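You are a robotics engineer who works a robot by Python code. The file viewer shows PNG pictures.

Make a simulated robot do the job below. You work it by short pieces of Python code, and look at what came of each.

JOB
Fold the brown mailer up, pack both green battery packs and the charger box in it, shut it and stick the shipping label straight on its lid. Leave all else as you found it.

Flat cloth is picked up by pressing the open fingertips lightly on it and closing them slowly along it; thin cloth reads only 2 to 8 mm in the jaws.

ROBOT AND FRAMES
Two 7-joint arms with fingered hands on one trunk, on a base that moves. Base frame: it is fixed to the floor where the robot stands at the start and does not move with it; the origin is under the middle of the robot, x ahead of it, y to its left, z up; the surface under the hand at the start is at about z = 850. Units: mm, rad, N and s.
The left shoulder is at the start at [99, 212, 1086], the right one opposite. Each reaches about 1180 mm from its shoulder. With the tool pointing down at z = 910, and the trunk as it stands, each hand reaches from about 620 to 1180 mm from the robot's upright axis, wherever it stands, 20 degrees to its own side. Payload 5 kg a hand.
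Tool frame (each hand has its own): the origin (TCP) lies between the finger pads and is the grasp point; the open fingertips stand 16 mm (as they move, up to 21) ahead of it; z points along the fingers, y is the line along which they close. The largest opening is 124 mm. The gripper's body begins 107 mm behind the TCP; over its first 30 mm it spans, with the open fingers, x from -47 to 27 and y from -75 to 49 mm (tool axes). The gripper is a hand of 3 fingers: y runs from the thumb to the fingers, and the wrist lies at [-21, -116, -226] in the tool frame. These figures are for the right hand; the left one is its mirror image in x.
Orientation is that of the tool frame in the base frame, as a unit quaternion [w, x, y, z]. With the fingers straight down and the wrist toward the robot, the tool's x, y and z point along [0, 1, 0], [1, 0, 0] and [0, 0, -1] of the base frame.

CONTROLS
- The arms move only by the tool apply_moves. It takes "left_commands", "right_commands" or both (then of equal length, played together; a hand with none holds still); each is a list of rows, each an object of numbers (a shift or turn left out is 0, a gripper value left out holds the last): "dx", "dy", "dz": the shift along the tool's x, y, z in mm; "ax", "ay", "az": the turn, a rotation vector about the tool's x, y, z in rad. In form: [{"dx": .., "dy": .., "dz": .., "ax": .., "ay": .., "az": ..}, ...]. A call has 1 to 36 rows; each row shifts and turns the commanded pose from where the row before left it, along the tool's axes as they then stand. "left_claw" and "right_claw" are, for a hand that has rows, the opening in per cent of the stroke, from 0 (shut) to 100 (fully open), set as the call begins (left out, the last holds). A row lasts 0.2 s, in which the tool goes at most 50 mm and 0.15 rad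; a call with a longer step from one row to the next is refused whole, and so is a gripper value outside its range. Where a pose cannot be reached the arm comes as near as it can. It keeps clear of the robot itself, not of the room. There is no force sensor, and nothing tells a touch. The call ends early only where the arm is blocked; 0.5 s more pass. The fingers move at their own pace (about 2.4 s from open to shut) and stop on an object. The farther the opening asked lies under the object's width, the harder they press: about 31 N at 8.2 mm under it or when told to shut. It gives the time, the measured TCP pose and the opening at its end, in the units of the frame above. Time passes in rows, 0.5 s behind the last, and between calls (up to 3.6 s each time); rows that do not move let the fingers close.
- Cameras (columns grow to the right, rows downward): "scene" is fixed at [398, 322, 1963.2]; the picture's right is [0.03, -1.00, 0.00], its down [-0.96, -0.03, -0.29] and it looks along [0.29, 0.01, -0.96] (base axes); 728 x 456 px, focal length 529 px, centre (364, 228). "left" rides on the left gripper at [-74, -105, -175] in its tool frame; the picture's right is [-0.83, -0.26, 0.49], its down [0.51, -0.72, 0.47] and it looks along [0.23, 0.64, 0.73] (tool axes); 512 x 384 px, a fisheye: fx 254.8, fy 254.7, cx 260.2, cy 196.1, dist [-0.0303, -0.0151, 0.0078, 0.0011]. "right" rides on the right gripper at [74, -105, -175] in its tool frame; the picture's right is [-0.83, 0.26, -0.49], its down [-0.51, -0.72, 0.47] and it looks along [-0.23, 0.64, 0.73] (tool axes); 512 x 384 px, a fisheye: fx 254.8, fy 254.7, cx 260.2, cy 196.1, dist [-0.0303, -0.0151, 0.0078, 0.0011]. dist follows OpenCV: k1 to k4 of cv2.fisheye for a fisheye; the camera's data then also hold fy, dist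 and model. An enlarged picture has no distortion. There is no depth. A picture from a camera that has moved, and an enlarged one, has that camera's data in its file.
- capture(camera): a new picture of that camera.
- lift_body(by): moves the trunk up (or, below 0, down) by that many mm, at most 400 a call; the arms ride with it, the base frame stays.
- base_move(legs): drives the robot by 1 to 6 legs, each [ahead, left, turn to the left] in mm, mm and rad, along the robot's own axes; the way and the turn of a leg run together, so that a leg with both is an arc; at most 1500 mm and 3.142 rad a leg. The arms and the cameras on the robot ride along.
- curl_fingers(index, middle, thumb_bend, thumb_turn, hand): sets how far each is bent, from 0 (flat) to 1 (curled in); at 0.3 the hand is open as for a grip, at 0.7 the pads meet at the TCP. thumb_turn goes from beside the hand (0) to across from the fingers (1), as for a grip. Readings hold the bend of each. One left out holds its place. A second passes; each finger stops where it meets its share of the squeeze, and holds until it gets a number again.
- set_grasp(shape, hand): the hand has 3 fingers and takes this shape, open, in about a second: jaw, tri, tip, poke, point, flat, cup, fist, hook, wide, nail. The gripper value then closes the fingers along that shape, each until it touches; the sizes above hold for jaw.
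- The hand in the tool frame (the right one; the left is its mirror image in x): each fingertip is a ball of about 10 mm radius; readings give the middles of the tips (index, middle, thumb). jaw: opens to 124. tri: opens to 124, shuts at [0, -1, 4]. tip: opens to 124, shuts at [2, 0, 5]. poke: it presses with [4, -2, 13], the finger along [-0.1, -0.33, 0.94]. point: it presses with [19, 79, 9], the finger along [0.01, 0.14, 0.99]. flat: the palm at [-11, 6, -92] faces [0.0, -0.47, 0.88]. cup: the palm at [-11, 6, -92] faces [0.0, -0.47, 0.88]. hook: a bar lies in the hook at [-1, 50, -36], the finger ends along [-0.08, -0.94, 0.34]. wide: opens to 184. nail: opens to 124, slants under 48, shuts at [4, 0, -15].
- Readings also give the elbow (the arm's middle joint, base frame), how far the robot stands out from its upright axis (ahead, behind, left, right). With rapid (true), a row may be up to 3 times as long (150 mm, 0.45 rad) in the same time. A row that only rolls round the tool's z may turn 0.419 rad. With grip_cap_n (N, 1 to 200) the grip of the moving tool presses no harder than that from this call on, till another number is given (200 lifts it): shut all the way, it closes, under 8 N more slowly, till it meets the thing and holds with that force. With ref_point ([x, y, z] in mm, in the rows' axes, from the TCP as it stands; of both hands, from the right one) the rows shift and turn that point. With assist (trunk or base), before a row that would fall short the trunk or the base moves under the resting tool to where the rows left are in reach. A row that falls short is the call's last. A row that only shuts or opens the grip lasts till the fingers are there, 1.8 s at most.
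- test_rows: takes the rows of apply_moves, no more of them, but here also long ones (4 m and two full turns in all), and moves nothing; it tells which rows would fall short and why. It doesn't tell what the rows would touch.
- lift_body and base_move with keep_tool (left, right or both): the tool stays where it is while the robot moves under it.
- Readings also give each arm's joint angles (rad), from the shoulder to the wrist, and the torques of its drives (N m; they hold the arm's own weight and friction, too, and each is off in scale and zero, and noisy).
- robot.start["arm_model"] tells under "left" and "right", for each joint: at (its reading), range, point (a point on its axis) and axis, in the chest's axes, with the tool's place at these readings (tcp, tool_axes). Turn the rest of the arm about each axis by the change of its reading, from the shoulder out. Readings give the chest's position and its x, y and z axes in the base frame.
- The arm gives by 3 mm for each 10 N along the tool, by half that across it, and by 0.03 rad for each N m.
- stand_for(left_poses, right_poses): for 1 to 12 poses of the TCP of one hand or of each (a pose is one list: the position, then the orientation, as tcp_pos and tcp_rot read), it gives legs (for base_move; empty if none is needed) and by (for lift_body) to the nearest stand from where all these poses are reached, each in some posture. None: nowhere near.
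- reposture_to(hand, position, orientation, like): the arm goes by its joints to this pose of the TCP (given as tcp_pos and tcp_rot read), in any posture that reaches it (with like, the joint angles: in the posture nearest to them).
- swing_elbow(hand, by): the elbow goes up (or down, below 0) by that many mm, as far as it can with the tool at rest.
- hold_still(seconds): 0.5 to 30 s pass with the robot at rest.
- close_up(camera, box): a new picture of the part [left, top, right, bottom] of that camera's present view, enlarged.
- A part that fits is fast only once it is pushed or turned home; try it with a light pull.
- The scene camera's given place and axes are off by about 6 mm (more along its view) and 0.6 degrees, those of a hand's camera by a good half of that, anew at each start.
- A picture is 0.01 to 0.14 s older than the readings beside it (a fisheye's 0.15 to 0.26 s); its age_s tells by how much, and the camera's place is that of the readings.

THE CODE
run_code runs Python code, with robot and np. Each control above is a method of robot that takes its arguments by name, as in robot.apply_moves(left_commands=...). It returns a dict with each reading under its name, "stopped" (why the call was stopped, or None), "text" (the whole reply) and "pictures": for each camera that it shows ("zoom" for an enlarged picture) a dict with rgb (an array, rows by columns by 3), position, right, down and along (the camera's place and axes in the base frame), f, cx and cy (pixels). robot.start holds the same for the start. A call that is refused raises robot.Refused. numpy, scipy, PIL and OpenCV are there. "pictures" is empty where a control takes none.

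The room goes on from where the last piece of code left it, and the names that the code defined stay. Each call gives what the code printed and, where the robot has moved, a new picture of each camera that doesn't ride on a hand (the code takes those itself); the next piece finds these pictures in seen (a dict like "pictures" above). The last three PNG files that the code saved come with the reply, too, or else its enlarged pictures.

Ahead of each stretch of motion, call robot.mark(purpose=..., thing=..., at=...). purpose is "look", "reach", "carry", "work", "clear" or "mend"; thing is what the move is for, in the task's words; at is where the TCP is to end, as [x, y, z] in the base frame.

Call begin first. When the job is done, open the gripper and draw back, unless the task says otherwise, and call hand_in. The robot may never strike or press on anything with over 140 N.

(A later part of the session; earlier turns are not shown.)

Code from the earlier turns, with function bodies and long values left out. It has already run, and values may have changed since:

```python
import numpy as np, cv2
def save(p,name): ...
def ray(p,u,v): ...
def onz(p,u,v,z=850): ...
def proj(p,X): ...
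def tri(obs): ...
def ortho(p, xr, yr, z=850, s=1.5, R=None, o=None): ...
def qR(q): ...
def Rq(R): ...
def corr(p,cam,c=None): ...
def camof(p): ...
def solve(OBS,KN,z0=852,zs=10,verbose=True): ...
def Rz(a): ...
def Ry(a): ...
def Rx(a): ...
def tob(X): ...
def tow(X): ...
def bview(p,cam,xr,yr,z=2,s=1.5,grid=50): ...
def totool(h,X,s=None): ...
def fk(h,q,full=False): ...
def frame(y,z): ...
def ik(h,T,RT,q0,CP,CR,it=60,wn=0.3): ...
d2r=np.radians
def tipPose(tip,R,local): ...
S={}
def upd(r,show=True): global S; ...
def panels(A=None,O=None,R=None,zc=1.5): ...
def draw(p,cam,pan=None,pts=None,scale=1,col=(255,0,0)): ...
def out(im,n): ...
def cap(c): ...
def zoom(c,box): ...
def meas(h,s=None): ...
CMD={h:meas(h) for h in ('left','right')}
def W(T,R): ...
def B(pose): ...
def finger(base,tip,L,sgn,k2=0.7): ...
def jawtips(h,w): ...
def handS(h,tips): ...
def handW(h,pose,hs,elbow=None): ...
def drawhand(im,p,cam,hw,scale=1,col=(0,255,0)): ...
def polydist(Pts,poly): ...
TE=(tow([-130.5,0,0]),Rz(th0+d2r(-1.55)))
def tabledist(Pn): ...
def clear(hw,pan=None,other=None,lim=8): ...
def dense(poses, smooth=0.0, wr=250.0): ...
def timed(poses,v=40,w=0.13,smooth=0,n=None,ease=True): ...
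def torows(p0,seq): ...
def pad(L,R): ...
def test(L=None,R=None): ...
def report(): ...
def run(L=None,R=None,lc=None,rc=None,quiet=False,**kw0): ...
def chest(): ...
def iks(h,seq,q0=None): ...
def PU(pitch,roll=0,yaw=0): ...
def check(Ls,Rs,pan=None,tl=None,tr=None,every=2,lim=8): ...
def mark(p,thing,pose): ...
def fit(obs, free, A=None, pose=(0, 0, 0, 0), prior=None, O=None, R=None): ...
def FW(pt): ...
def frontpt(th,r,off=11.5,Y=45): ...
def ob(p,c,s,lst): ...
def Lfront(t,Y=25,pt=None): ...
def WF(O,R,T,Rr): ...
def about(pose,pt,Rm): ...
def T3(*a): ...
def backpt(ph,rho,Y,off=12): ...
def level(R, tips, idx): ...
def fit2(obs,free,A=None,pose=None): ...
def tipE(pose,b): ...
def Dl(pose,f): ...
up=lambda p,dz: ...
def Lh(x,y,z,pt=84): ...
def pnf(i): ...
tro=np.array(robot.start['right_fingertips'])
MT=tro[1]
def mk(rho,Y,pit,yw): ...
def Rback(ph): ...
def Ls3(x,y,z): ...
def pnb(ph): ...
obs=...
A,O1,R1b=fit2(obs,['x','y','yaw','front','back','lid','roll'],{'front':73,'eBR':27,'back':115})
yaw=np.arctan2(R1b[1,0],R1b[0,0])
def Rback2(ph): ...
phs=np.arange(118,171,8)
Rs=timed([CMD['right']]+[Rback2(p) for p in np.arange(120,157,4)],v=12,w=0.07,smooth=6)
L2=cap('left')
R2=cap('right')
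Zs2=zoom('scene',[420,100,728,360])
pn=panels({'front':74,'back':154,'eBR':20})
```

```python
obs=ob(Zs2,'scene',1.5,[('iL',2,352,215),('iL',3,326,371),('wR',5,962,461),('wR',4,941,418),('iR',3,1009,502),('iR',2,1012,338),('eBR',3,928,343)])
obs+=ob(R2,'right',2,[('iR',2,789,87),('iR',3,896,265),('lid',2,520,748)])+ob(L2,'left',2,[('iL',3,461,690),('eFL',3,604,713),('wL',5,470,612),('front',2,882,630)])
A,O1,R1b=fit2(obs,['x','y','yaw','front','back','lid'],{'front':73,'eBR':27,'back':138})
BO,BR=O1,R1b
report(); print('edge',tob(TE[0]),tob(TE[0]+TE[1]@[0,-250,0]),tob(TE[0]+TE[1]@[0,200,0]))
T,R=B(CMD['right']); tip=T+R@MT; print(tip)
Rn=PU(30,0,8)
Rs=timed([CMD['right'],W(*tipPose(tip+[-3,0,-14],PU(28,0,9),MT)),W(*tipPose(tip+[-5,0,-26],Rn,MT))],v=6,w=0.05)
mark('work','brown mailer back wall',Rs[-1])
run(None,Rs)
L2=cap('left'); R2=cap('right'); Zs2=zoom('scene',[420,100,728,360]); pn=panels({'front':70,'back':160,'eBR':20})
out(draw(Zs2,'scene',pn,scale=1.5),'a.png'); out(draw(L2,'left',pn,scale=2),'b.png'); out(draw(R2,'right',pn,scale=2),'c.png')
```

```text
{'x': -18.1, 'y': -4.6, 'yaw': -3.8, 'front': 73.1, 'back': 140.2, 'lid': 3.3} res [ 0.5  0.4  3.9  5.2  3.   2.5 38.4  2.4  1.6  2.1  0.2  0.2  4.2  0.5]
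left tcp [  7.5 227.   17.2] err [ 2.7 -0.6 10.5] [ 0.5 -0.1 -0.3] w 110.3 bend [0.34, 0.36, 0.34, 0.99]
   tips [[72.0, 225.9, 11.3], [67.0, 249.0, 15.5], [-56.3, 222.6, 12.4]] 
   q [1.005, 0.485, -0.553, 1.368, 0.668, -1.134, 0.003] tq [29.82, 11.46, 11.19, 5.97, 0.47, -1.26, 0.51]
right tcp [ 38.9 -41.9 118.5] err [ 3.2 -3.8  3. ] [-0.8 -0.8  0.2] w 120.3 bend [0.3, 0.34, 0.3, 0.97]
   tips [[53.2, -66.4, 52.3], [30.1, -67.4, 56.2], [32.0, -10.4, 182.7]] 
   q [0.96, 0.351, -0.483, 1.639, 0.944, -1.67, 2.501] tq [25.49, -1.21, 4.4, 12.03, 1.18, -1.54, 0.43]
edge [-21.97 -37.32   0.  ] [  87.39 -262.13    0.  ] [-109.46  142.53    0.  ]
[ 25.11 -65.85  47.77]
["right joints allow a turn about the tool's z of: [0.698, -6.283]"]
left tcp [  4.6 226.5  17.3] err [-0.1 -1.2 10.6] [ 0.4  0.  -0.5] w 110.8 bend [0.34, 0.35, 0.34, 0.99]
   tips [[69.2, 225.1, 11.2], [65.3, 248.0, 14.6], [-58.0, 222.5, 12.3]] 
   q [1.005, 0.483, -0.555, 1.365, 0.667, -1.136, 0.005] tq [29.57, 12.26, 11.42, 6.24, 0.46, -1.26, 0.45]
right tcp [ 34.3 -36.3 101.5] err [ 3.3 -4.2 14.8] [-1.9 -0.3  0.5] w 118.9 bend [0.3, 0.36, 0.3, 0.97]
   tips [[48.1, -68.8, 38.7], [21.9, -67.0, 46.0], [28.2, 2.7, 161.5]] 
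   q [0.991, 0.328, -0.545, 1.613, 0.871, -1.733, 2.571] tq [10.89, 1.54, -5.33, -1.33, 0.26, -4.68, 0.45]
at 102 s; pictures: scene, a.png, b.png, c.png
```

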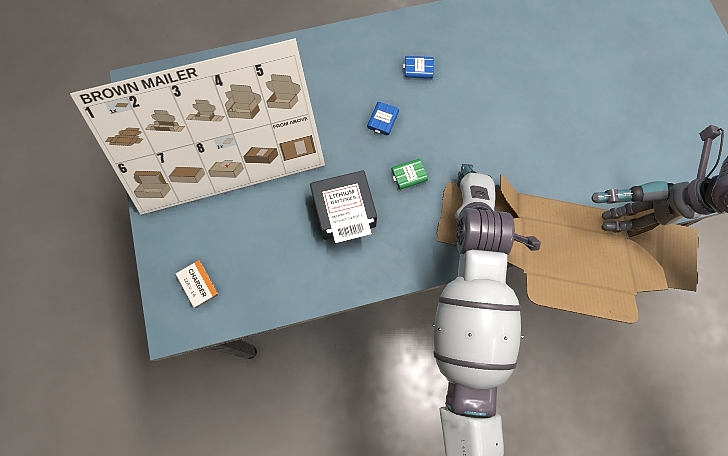

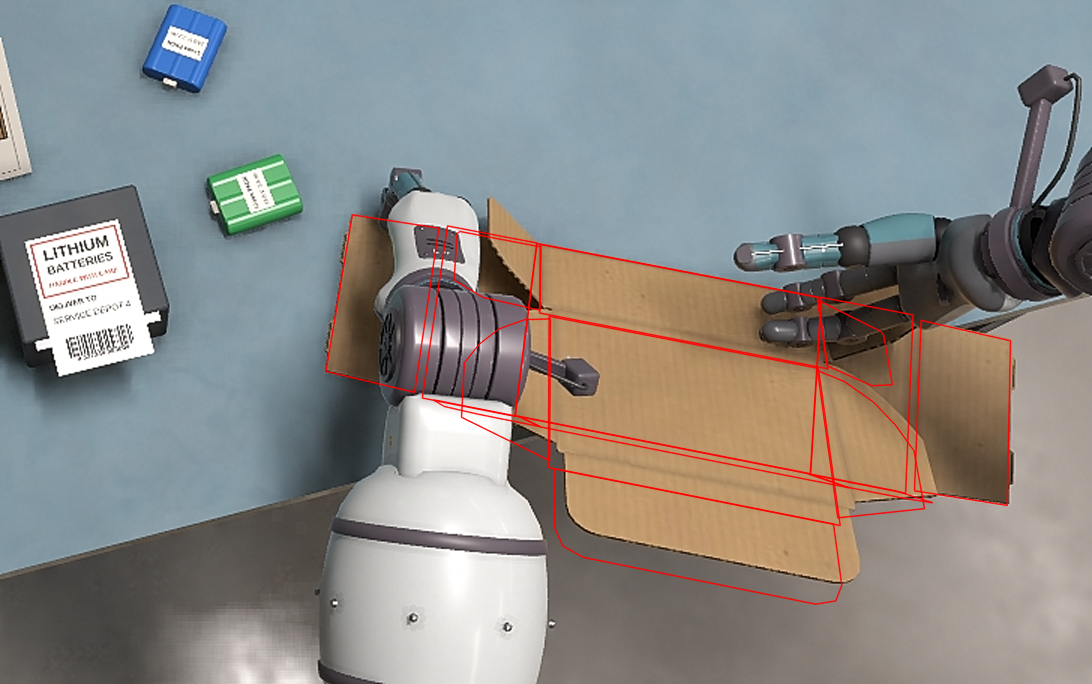

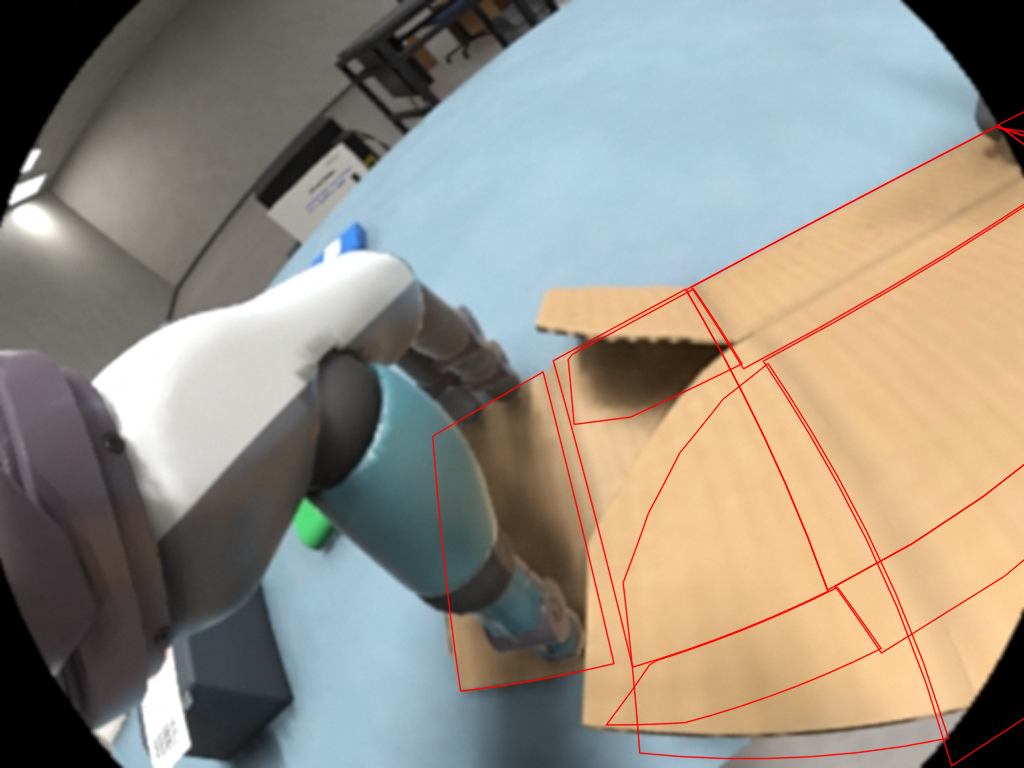

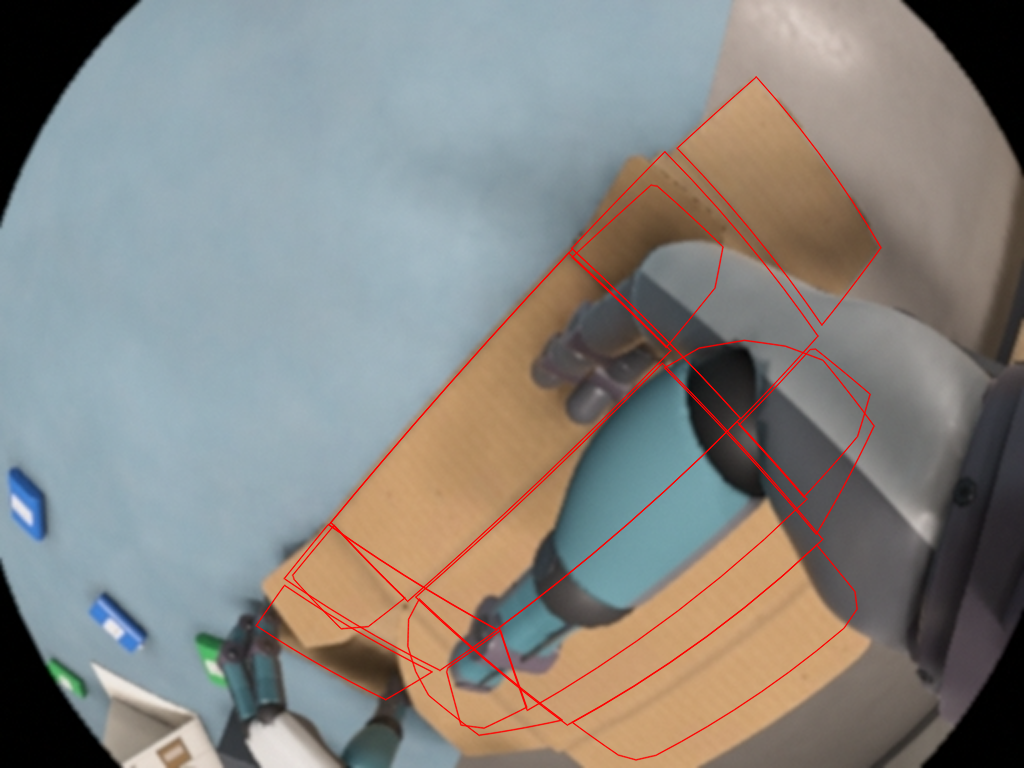

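```python
def Rup(ph):
    rho=np.interp(ph,[75,120,150],[70,68,62]); Y=np.interp(ph,[65,100,140],[-112,-85,-68])
    pit=np.interp(ph,[65,100,150],[0,12,28]); yw=np.interp(ph,[65,100,150],[5,10,9]); rl=np.interp(ph,[65,95,130],[-16,-10,0])
    return W(*tipPose(backpt(ph,rho,Y),PU(pit,rl,yw),MT))
phs=[142,130,118,106,95,85,75,64]
check([meas('left')],[Rup(p) for p in phs],lambda i:{k:v for k,v in panels({'front':74,'back':max(phs[i],72),'eBR':0}).items() if k in('back','lid','flap','wR','eBR','oR','iR')},every=1,lim=10,tr=tro)
Rs=timed([CMD['right']]+[Rup(p) for p in phs],v=16,w=0.08,smooth=8); test(None,Rs)
mark('clear','brown mailer back wall',Rs[-1])
run(None,Rs)
L2=cap('left'); R2=cap('right'); Zs2=zoom('scene',[420,80,728,340]); pn=panels({'front':74,'back':82})
out(draw(Zs2,'scene',pn,scale=1.5),'a.png'); out(draw(L2,'left',pn,scale=2),'b.png'); out(draw(R2,'right',pn,scale=2),'c.png')
```

```text
0 L 0/0.88 index-table:5 index_tip-table:1 middle-table:9 middle_tip-table:5 thumb-table:8 thumb_tip-table:2 | R 0/0.36 middle-back:1 middle_tip-back:1 middle-lid:7 middle_tip-lid:7
1 L 0/0.89 index-table:5 index_tip-table:1 middle-table:9 middle_tip-table:5 thumb-table:8 thumb_tip-table:2 | R 0/0.41 middle-back:1 middle_tip-back:0 middle-lid:5 middle_tip-lid:5
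2 L 0/0.90 index-table:5 index_tip-table:1 middle-table:9 middle_tip-table:5 thumb-table:8 thumb_tip-table:2 | R 0/0.44 middle-back:1 middle_tip-back:0 middle-lid:4 middle_tip-lid:4 middle-wR:7 middle-eBR:7
3 L 0/0.91 index-table:5 index_tip-table:1 middle-table:9 middle_tip-table:5 thumb-table:8 thumb_tip-table:2 | R 0/0.47 middle-back:1 middle_tip-back:0 middle-lid:4 middle_tip-lid:3 middle-wR:6 middle-eBR:4
4 L 0/0.92 index-table:5 index_tip-table:1 middle-table:9 middle_tip-table:5 thumb-table:8 thumb_tip-table:2 | R 0/0.50 middle-back:1 middle_tip-back:0 middle-lid:3 middle_tip-lid:3 middle-wR:5 middle-eBR:3
5 L 0/0.93 index-table:5 index_tip-table:1 middle-table:9 middle_tip-table:5 thumb-table:8 thumb_tip-table:2 | R 0/0.55 middle-back:1 middle_tip-back:1 middle-lid:3 middle_tip-lid:3 middle-wR:5 middle_tip-wR:9 middle-eBR:1
6 L 0/0.93 index-table:5 index_tip-table:1 middle-table:9 middle_tip-table:5 thumb-table:8 thumb_tip-table:2 | R 0/0.60 middle-back:0 middle_tip-back:1 middle-lid:3 middle_tip-lid:3 middle-wR:4 middle_tip-wR:5 middle-eBR:0 middle_tip-eBR:6
7 L 0/0.94 index-table:5 index_tip-table:1 middle-table:9 middle_tip-table:5 thumb-table:8 thumb_tip-table:2 | R 0/0.64 middle-back:10 middle-eBR:9
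every row is in reach
right fingertips at the last pose, as now bent (base frame): [[856.0, -263.0, 903.0], [832.0, -261.0, 906.0], [887.0, -268.0, 1043.0]]
["right joints allow a turn about the tool's z of: [1.222, -1.745]"]
left tcp [  6.1 228.4  16.4] err [1.4 0.8 9.7] [ 0.5 -0.1 -0.3] w 108.0 bend [0.35, 0.36, 0.35, 0.99]
   tips [[70.8, 227.7, 11.1], [66.7, 250.1, 13.8], [-59.5, 222.9, 13.2]] 
   q [1.005, 0.485, -0.553, 1.37, 0.668, -1.134, 0.005] tq [30.95, 10.58, 11.7, 6.64, 0.44, -0.75, 0.55]
right tcp [ 154.5 -116.1  124. ] err [ 0.9 -2.2 -0.3] [-0.1  0.1 -0. ] w 117.6 bend [0.3, 0.3, 0.33, 0.97]
   tips [[142.8, -113.0, 53.0], [119.7, -114.9, 58.6], [173.9, -112.6, 193.0]] 
   q [0.922, 0.351, -0.159, 1.314, 1.309, -1.564, 2.321] tq [32.67, 11.34, 7.83, 18.39, 1.14, 0.29, 0.34]
at 109 s; pictures: scene, a.png, b.png, c.png
```

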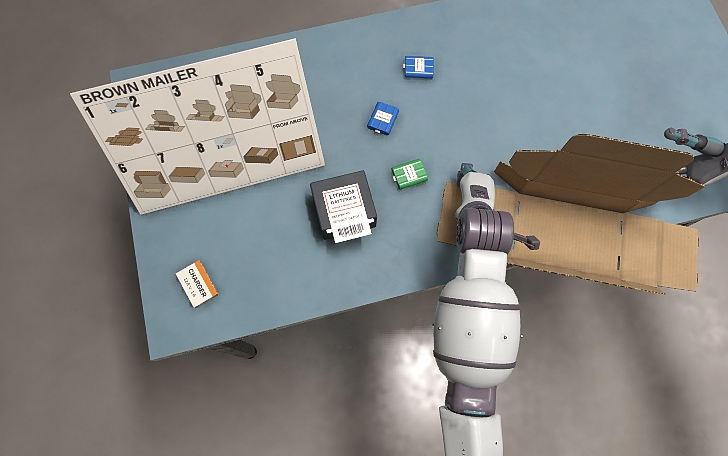

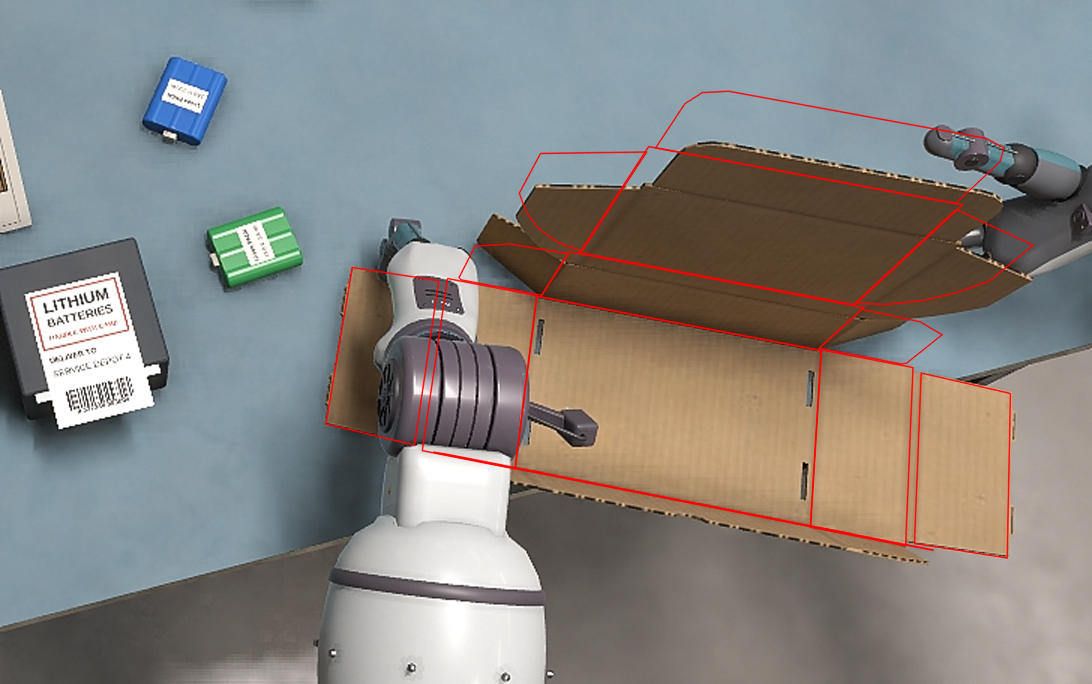

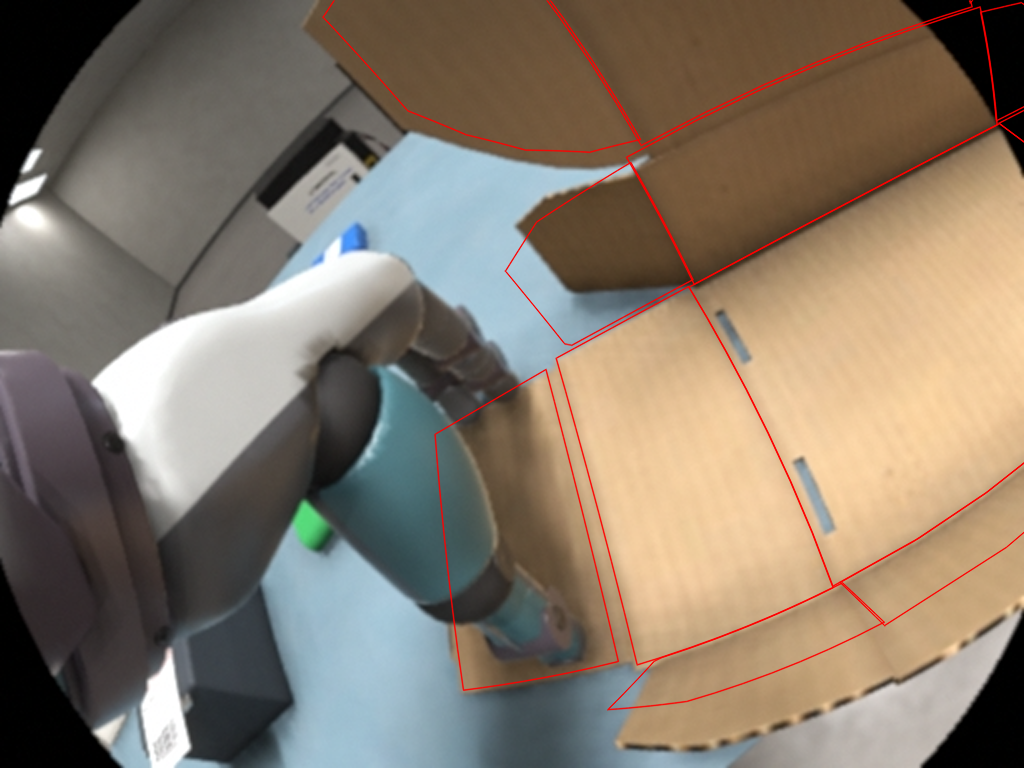

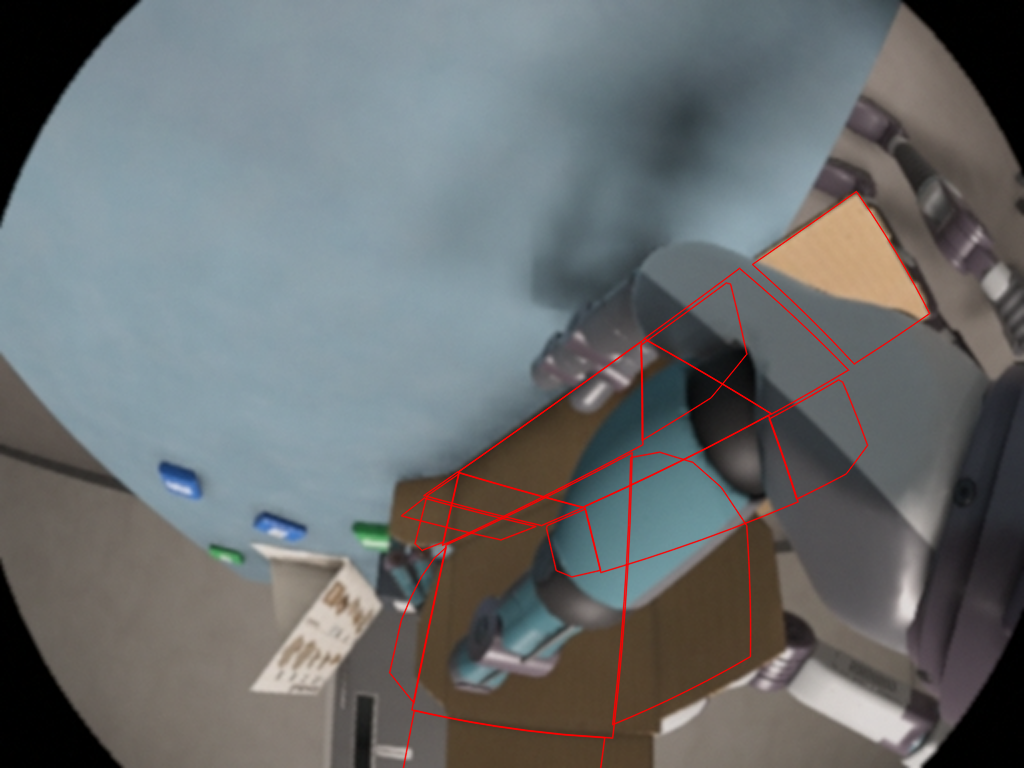

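```python
obs=ob(Zs2,'scene',1.5,[('iL',2,352,269),('iL',3,326,423),('wR',5,1032,277),('wL',5,538,185),('wL',4,517,216),('iR',3,1007,556),('iR',2,1010,394),('eBL',3,495,213),('eBL',2,477,243),('eFR',3,928,562),('bottom',1,820,348),('bottom',2,540,297)])
obs+=ob(R2,'right',2,[('iR',2,858,194),('iR',3,931,314),('wR',5,788,647),('lid',3,660,731),('eBL',2,396,482)])+ob(L2,'left',2,[('iL',3,463,690),('eFL',3,617,745),('eBL',3,517,227),('eBL',2,570,291),('wL',4,305,27),('front',2,897,683),('front',1,840,584)])
A,O1,R1b=fit2(obs,['x','y','yaw','front','back','lid','eBL','eFL','eFR','wR','wL'],{'front':62,'eBR':-20,'eBL':-25,'back':88})
pn=panels(A,O1,R1b)
Za=zoom('scene',[600,150,728,230]); out(draw(Za,'scene',None,scale=1.2),'a.png')
out(draw(L2,'left',pn,scale=2),'b.png'); out(draw(R2,'right',pn,scale=2),'c.png')
```

```text
{'x': -0.6, 'y': -0.2, 'yaw': -0.0, 'front': 62.6, 'back': 85.4, 'lid': 6.4, 'eBL': -31.6, 'eFL': 0.4, 'eFR': 1.9, 'wR': 0.7, 'wL': 2.4} res [ 1.1  1.   1.2  1.6  0.9  2.1  0.2  2.2  1.3  1.5  2.7  2.8  1.3  1.3  3.7  1.3  2.2  0.4  1.3  2.2  0.7 52.1  0.4  0.4]
at 111 s; pictures: a.png, b.png, c.png
```

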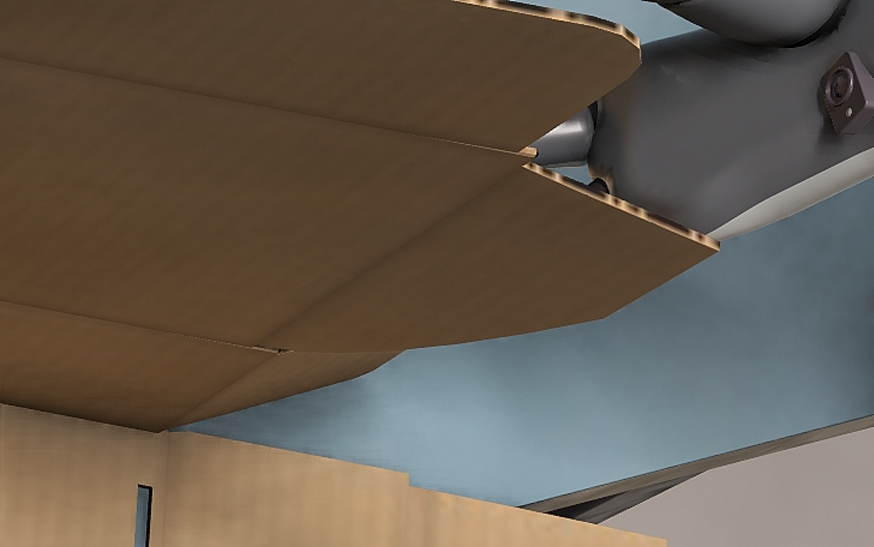

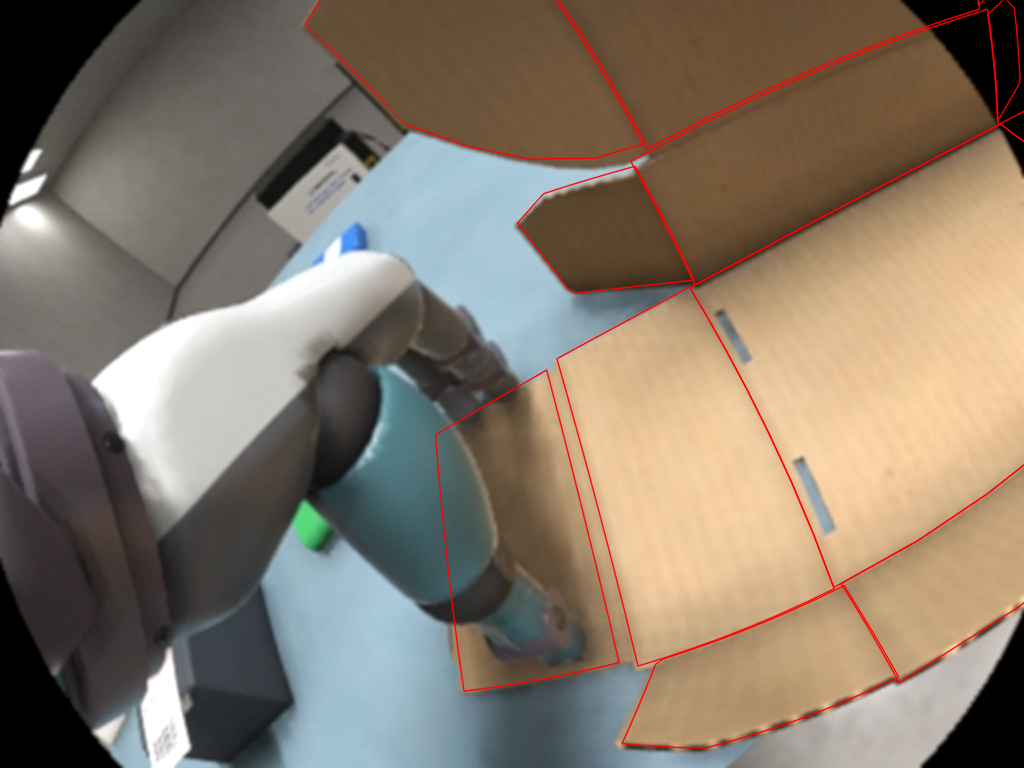

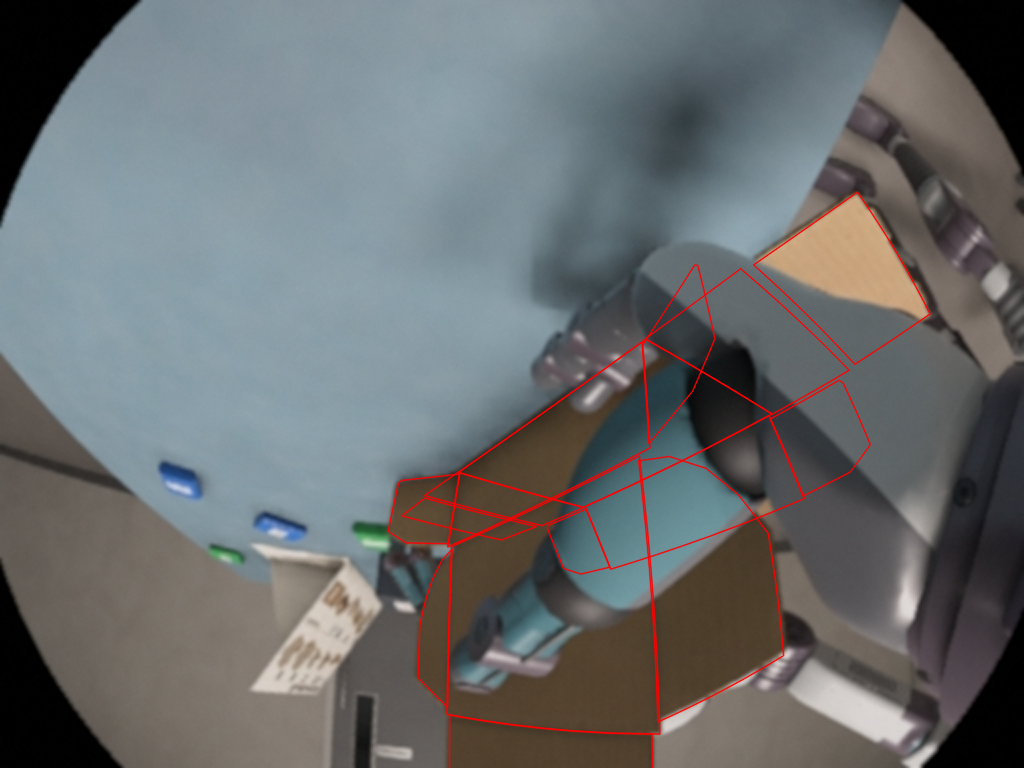

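```python
BO,BR=O1,R1b
ST=dict(A); ST['eBR']=-30
def PR(pitch,roll,yaw=0,side=-1):
    R=Rz(d2r(yaw))@Rx(d2r(-pitch))@Ry(d2r(-roll))@frame([0,0,-1],[0,1,0])
    if side==1:
        M=np.diag([1,-1,1.]); R=M@R@np.diag([-1,1,1.])
    return R
def touch(h,hs,R,pt,n,poly,parts=('index','middle','thumb'),gap=0):
    # box-frame pose with the tip cluster over pt, backed off along n until the fingers just touch poly (world)
    idx=[i for i,nm in enumerate(hs[2]) if nm.startswith(parts)]
    T0=np.array(pt,float)-R@np.array([-3 if h=='right' else 3,0,5.])
    for s in np.arange(70,-10,-0.5):
        T=T0+n*s; Pn=tow(hs[0][idx]@R.T+T)
        if (polydist(Pn,poly)-hs[1][idx]-1.5).min()<=gap: break
    return T,R
def earpose(h,hs,name,psi,e,z,R,st,gap=0):
    pn=panels({**st,name:psi}); poly=pn[name]; Pb=tob(poly)
    u=(Pb[1]-Pb[0])/np.linalg.norm(Pb[1]-Pb[0]); v=(Pb[5]-Pb[0])/np.linalg.norm(Pb[5]-Pb[0])
    Pb2=tob(panels({**st,name:psi-2})[name]); n=np.cross(u,v); n*=np.sign(n@(Pb2[1]-Pb[1]))
    return touch(h,hs,R,Pb[0]+u*e+v*z,n,poly,gap=gap)
tc=jawtips('right',3); hsc=handS('right',tc)
seqB=[(-30,58,26,33,5,14),(-10,56,24,33,15,10),(15,54,23,35,28,5),(45,52,22,37,42,0),(75,52,22,39,55,0),(105,52,22,40,66,0),(130,52,22,40,75,-6),(152,52,22,40,82,-12)]
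PB=[earpose('right',hsc,'eBR',p,e,z,PR(pi,ro,yw),ST) for p,e,z,pi,ro,yw in seqB]
for p in PB: print(p[0].round(0))
sel=lambda pn,ks:{k:pn[k] for k in ks}
KR=('back','lid','flap','wR','eBR','eFR','front','oR','iR','bottom')
check([meas('left')],[W(*p) for p in PB],lambda i:sel(panels({**ST,'eBR':seqB[i][0]}),KR),every=1,lim=8,tr=tc)
ST2={**ST,'eBR':88}
seqF=[(0,54,30,40,140,-16),(25,54,28,40,148,-10),(55,52,26,42,155,0),(85,52,24,44,162,4),(110,52,24,45,168,8),(132,52,24,45,172,12),(152,52,24,45,176,16)]
PF=[earpose('right',hsc,'eFR',p,e,z,PR(pi,ro,yw),ST2) for p,e,z,pi,ro,yw in seqF]
for p in PF: print(p[0].round(0))
check([meas('left')],[W(*p) for p in PF],lambda i:sel(panels({**ST2,'eFR':seqF[i][0]}),KR),every=1,lim=8,tr=tc)
```

```text
[ 137. -156.   29.]
[ 114. -172.   29.]
[  94. -180.   31.]
[  63. -176.   32.]
[  35. -150.   35.]
[  26. -123.   36.]
[  26. -103.   36.]
[ 33. -85.  36.]
0 L 0/0.88 index-table:5 index_tip-table:1 middle_tip-table:4 thumb_tip-table:3 | R 0/0.43 index-table:6 middle-table:6 middle_tip-table:6 middle-eBR:-0 middle_tip-eBR:5
1 L 0/0.89 index-table:5 index_tip-table:1 middle_tip-table:4 thumb_tip-table:3 | R 0/0.54 index-table:8 middle-table:5 middle_tip-table:4 middle-eBR:2 middle_tip-eBR:2 thumb-eBR:-0
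2 L 0/0.90 index-table:5 index_tip-table:1 middle_tip-table:4 thumb_tip-table:3 | R 0/0.63 middle-table:4 middle_tip-table:4 thumb-eBR:-0 middle-oR:4 middle_tip-oR:3
3 L 0/0.91 index-table:5 index_tip-table:1 middle_tip-table:4 thumb_tip-table:3 | R 0/0.63 middle-table:6 middle_tip-table:4 thumb-eBR:-0 thumb_tip-eBR:7 middle-oR:3 middle_tip-oR:1 middle-iR:6
4 L 0/0.92 index-table:5 index_tip-table:1 middle_tip-table:4 thumb_tip-table:3 | R 0/0.57 middle_tip-table:7 thumb-eBR:-0 thumb_tip-eBR:-0 middle-oR:6 middle_tip-oR:4
5 L 0/0.93 index-table:5 index_tip-table:1 middle_tip-table:4 thumb_tip-table:3 | R 0/0.57 index-eBR:2 index_tip-eBR:-0 thumb_tip-eBR:6 middle-oR:7 middle_tip-oR:5
6 L 0/0.93 index-table:5 index_tip-table:1 middle_tip-table:4 thumb_tip-table:3 | R 0/0.57 index-eBR:1 index_tip-eBR:-0 middle_tip-bottom:6
7 L 0/0.94 index-table:5 index_tip-table:1 middle_tip-table:4 thumb_tip-table:3 | R 0/0.60 index-back:7 index-eBR:-0 index_tip-eBR:1 middle_tip-bottom:6
[-134. -173.   15.]
[ -99. -182.   31.]
[ -67. -169.   45.]
[ -48. -145.   53.]
[ -43. -122.   55.]
[ -46. -101.   53.]
[-54. -85.  48.]
0 L 0/0.88 index-table:5 index_tip-table:1 middle_tip-table:4 thumb_tip-table:3 | R 0/0.37 index-eFR:3 middle-eFR:-0
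1 L 0/0.89 index-table:5 index_tip-table:1 middle_tip-table:4 thumb_tip-table:3 | R 0/0.44 index-eFR:-0 middle-eFR:-0 middle_tip-eFR:6
2 L 0/0.90 index-table:5 index_tip-table:1 middle_tip-table:4 thumb_tip-table:3 | R 0/0.56 index-eFR:-0 index_tip-eFR:4 middle-eFR:-0 middle_tip-eFR:0
3 L 0/0.91 index-table:5 index_tip-table:1 middle_tip-table:4 thumb_tip-table:3 | R 0/0.67 index-eFR:0 index_tip-eFR:-0 middle-eFR:3 middle_tip-eFR:1
4 L 0/0.92 index-table:5 index_tip-table:1 middle_tip-table:4 thumb_tip-table:3 | R 0/0.76 index-eFR:1 index_tip-eFR:-0 middle_tip-eFR:6
5 L 0/0.93 index-table:5 index_tip-table:1 middle_tip-table:4 thumb_tip-table:3 | R 0/0.83 index-eFR:2 index_tip-eFR:-0
6 L 0/0.93 index-table:5 index_tip-table:1 middle_tip-table:4 thumb_tip-table:3 | R 0/0.91 index-eFR:2 index_tip-eFR:-0
at 111 s; pictures: none, as the robot has not moved
```

```python
seqB=[(-30,56,28,33,0,30),(-10,55,27,33,2,27),(15,54,26,34,8,20),(45,52,25,36,24,10),(75,52,24,38,46,0),(105,52,24,40,64,0),(130,52,24,40,75,-4),(153,52,24,40,82,-8)]
PB=[earpose('right',hsc,'eBR',p,e,z,PR(pi,ro,yw),ST) for p,e,z,pi,ro,yw in seqB]
check([meas('left')],[W(*p) for p in PB],lambda i:sel(panels({**ST,'eBR':seqB[i][0]}),KR),every=1,lim=6,tr=tc)
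T,R=B(CMD['right'])
app=[CMD['right'],W(T+[12,-10,-12],PR(6,-10,10)),W(PB[0][0]+[18,6,22],PR(27,-2,26)),W(PB[0][0]+[6,3,0],PB[0][1])]
Ra=timed(app,n=13,smooth=14)
check([meas('left')],Ra,sel(panels(ST),KR),every=1,lim=8,tr=lambda i:jawtips('right',max(3,124-10.3*(i+1))))
Rb_=timed([Ra[-1]]+[W(*p) for p in PB],v=17,w=0.12,smooth=8)
print(len(Ra),len(Rb_)); test(None,Ra+Rb_)
```

```text
0 L 0/0.88 index-table:5 index_tip-table:1 middle_tip-table:4 thumb_tip-table:3 | R 0/0.34 middle-eBR:-0 middle_tip-eBR:1
1 L 0/0.89 index-table:5 index_tip-table:1 middle_tip-table:4 thumb_tip-table:3 | R 0/0.39 middle-eBR:0 middle_tip-eBR:-0 thumb-eBR:5
2 L 0/0.90 index-table:5 index_tip-table:1 middle_tip-table:4 thumb_tip-table:3 | R 0/0.48 middle-eBR:4 middle_tip-eBR:2 thumb-eBR:-0 thumb_tip-eBR:3
3 L 0/0.91 index-table:5 index_tip-table:1 middle_tip-table:4 thumb_tip-table:3 | R 0/0.61 thumb-eBR:-0 thumb_tip-eBR:3 middle_tip-oR:6
4 L 0/0.92 index-table:5 index_tip-table:1 middle_tip-table:4 thumb_tip-table:3 | R 0/0.58 thumb-eBR:-0 thumb_tip-eBR:-0 middle_tip-oR:6
5 L 0/0.93 index-table:5 index_tip-table:1 middle_tip-table:4 thumb_tip-table:3 | R 0/0.57 index-eBR:2 index_tip-eBR:-0 thumb_tip-eBR:5
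6 L 0/0.93 index-table:5 index_tip-table:1 middle_tip-table:4 thumb_tip-table:3 | R 0/0.58 index-eBR:1 index_tip-eBR:-0
7 L 0/0.94 index-table:5 index_tip-table:1 middle_tip-table:4 thumb_tip-table:3 | R 0/0.61 index-back:5 index-eBR:-0 index_tip-eBR:2
0 L 0/0.88 index-table:5 index_tip-table:1 middle_tip-table:4 thumb_tip-table:3 | R 0/0.47 middle-eBR:-2
1 L 0/0.89 index-table:5 index_tip-table:1 middle_tip-table:4 thumb_tip-table:3 | R 0/0.49 middle-eBR:6
2 L 0/0.90 index-table:5 index_tip-table:1 middle_tip-table:4 thumb_tip-table:3 | R 0/0.50 
3 L 0/0.91 index-table:5 index_tip-table:1 middle_tip-table:4 thumb_tip-table:3 | R 0/0.50 
4 L 0/0.92 index-table:5 index_tip-table:1 middle_tip-table:4 thumb_tip-table:3 | R 0/0.51 
5 L 0/0.93 index-table:5 index_tip-table:1 middle_tip-table:4 thumb_tip-table:3 | R 0/0.51 
6 L 0/0.93 index-table:5 index_tip-table:1 middle_tip-table:4 thumb_tip-table:3 | R 0/0.51 
7 L 0/0.94 index-table:5 index_tip-table:1 middle_tip-table:4 thumb_tip-table:3 | R 0/0.51 
8 L 0/0.95 index-table:5 index_tip-table:1 middle_tip-table:4 thumb_tip-table:3 | R 0/0.51 
9 L 0/0.95 index-table:5 index_tip-table:1 middle_tip-table:4 thumb_tip-table:3 | R 0/0.51 
10 L 0/0.96 index-table:5 index_tip-table:1 middle_tip-table:4 thumb_tip-table:3 | R 0/0.52 
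11 L 0/0.96 index-table:5 index_tip-table:1 middle_tip-table:4 thumb_tip-table:3 | R 0/0.53 
12 L 0/0.97 index-table:5 index_tip-table:1 middle_tip-table:4 thumb_tip-table:3 | R 0/0.53 index-table:7 middle-eBR:6 middle_tip-eBR:8
13 15
every row is in reach
right fingertips at the last pose, as now bent (base frame): [[820.0, -239.0, 884.0], [813.0, -253.0, 865.0], [686.0, -190.0, 893.0]]
at 113 s; pictures: scene
```

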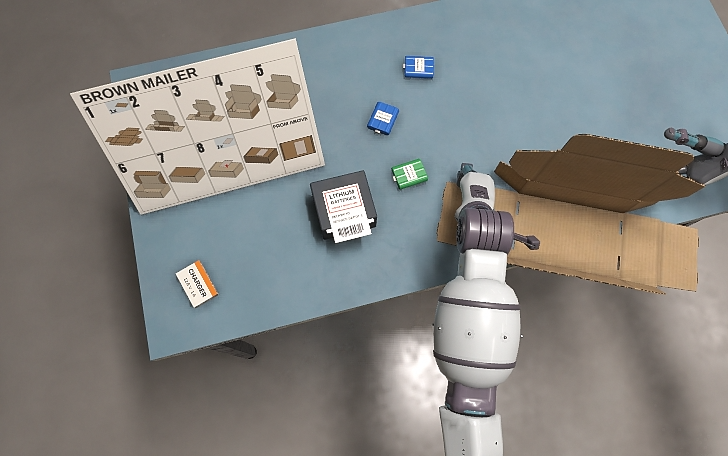

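```python
mark('reach','back right ear of the mailer',Ra[-1])
run(None,Ra,rc=2.5,quiet=True); report()
assert S['right_gripper_width']<12
mark('work','back right ear of the mailer',Rb_[-1])
run(None,Rb_)
L2=cap('left'); R2=cap('right'); Zs2=zoom('scene',[480,110,728,320]); pn=panels({**ST,'eBR':153})
out(draw(Zs2,'scene',pn,scale=1.5),'a.png'); out(draw(L2,'left',pn,scale=2),'b.png'); out(draw(R2,'right',pn,scale=2),'c.png')
```

```text
left tcp [  6.3 228.4  16.4] err [1.  0.5 9.7] [ 0.3 -0.1 -0.3] w 108.1 bend [0.34, 0.36, 0.35, 0.99]
   tips [[71.0, 227.7, 11.1], [66.9, 250.1, 13.8], [-59.0, 222.5, 12.6]] 
   q [1.005, 0.485, -0.553, 1.37, 0.667, -1.136, 0.007] tq [29.67, 11.07, 11.25, 5.87, 0.58, -1.1, 0.54]
right tcp [ 142.3 -155.8   33.7] err [ 2.7 -3.2  2.5] [-0.6 -0.8  0.3] w 30.2 bend [0.61, 0.69, 0.58, 1.0]
   tips [[154.5, -159.5, 11.5], [132.9, -167.7, 20.6], [131.8, -138.4, 56.1]] 
   q [1.072, 0.461, -0.529, 1.251, 1.019, -1.689, 1.878] tq [29.21, 5.8, 8.11, 12.8, 0.76, -1.09, 0.42]
Traceback (most recent call last):
  File "code72", line 4, in <module>
    assert S['right_gripper_width']<12
           ^^^^^^^^^^^^^^^^^^^^^^^^^^^
AssertionError
at 117 s; pictures: scene
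```

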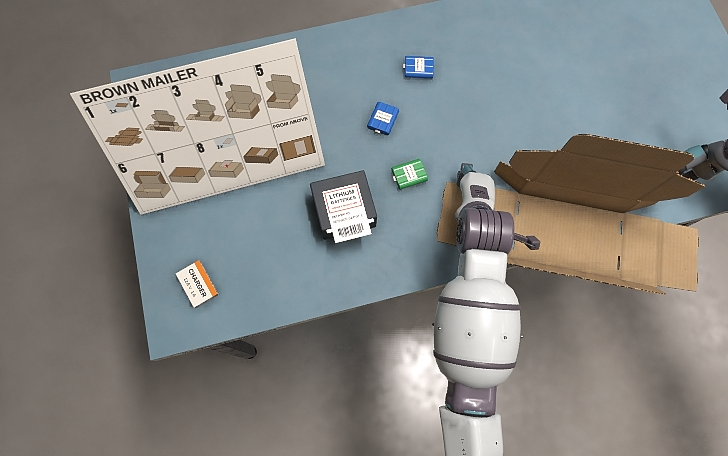

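```python
T,R=CMD['right']
Rs=[(T+[0,0,4],R),(T+[0,0,7],R),(T+[0,0,7],R)]
mark('reach','back right ear of the mailer',Rs[-1])
run(None,Rs,rc=2.5,grip_cap_n=200)
print(S['right_fingertips'])
R2=cap('right'); out(draw(R2,'right',panels(ST),scale=2),'c.png')
```

```text
["right joints allow a turn about the tool's z of: [1.222, -2.967]"]
left tcp [  6.6 228.6  16.4] err [1.3 0.6 9.7] [ 0.3 -0.1 -0.3] w 108.1 bend [0.35, 0.36, 0.35, 0.99]
   tips [[71.3, 227.8, 11.1], [67.1, 250.3, 13.8], [-59.3, 223.1, 13.1]] 
   q [1.005, 0.485, -0.553, 1.372, 0.667, -1.136, 0.007] tq [31.04, 11.46, 12.59, 6.12, 0.36, -0.48, 0.48]
right tcp [ 140.5 -153.4   37.1] err [ 0.9 -0.8 -1.1] [-0.  -0.1 -0. ] w 3.5 bend [0.7, 0.69, 0.69, 1.0]
   tips [[147.6, -150.2, 26.3], [128.1, -162.6, 25.3], [135.8, -145.0, 44.2]] 
   q [1.068, 0.459, -0.52, 1.257, 1.03, -1.693, 1.887] tq [34.36, 9.51, 11.84, 15.34, 0.49, -0.18, 0.34]
[[7.7, 9.5, 5.3], [-15.4, 10.8, 4.9], [0.1, -11.2, 4.2]]
at 118 s; pictures: scene, c.png
```

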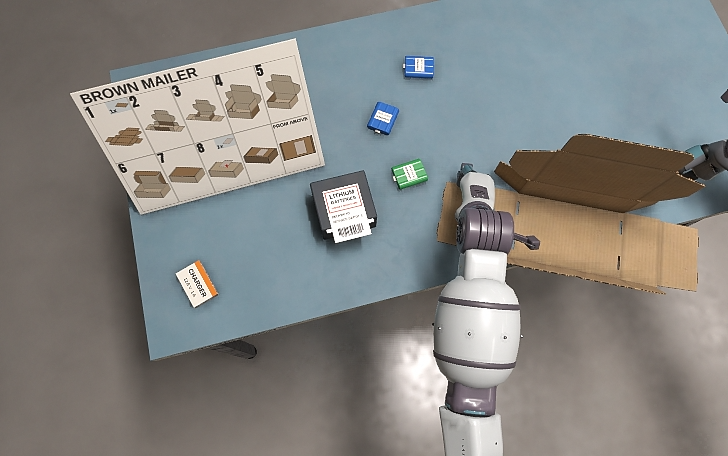

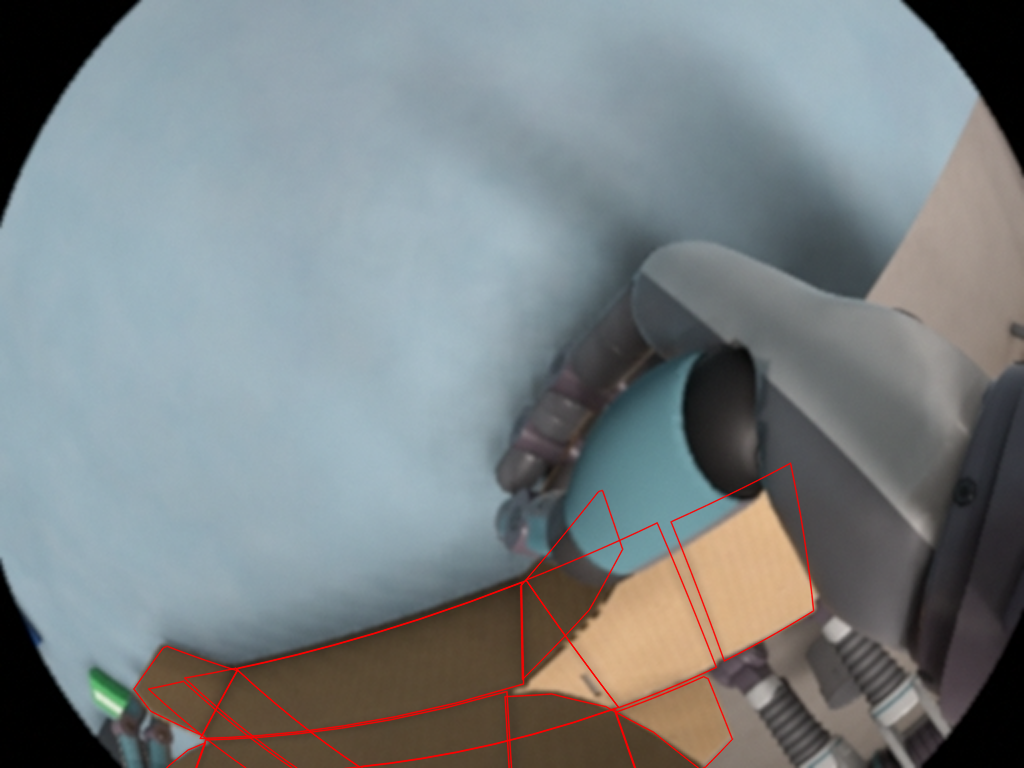

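```python
Rb_=timed([CMD['right']]+[W(p[0]+[0,0,1.5],p[1]) for p in PB],v=17,w=0.12,smooth=8)
mark('work','back right ear of the mailer',Rb_[-1])
run(None,Rb_)
L2=cap('left'); R2=cap('right'); Zs2=zoom('scene',[480,110,728,320]); pn=panels({**ST,'eBR':153})
out(draw(Zs2,'scene',pn,scale=1.5),'a.png'); out(draw(L2,'left',pn,scale=2),'b.png'); out(draw(R2,'right',pn,scale=2),'c.png')
```

```text
["right joints allow a turn about the tool's z of: [1.92, -5.934]"]
left tcp [  6.6 228.6  16.3] err [1.3 0.6 9.6] [ 0.3 -0.1 -0.3] w 108.1 bend [0.35, 0.36, 0.35, 0.99]
   tips [[71.3, 227.8, 11.0], [67.1, 250.3, 13.7], [-59.3, 223.1, 13.0]] 
   q [1.004, 0.485, -0.553, 1.37, 0.667, -1.134, 0.007] tq [30.39, 11.17, 12.06, 6.59, 0.39, -0.64, 0.54]
right tcp [ 30.8 -88.   40.2] err [-1.5 -2.8  1. ] [-0.1 -0.3 -0. ] w 2.7 bend [0.69, 0.69, 0.69, 1.0]
   tips [[44.0, -82.0, 41.9], [38.6, -96.7, 25.0], [18.9, -82.1, 38.8]] 
   q [0.707, 0.562, -0.74, 1.916, 0.061, -1.072, 1.981] tq [24.7, 7.91, 12.95, 16.3, -0.97, 0.95, 0.44]
at 122 s; pictures: scene, a.png, b.png, c.png
```

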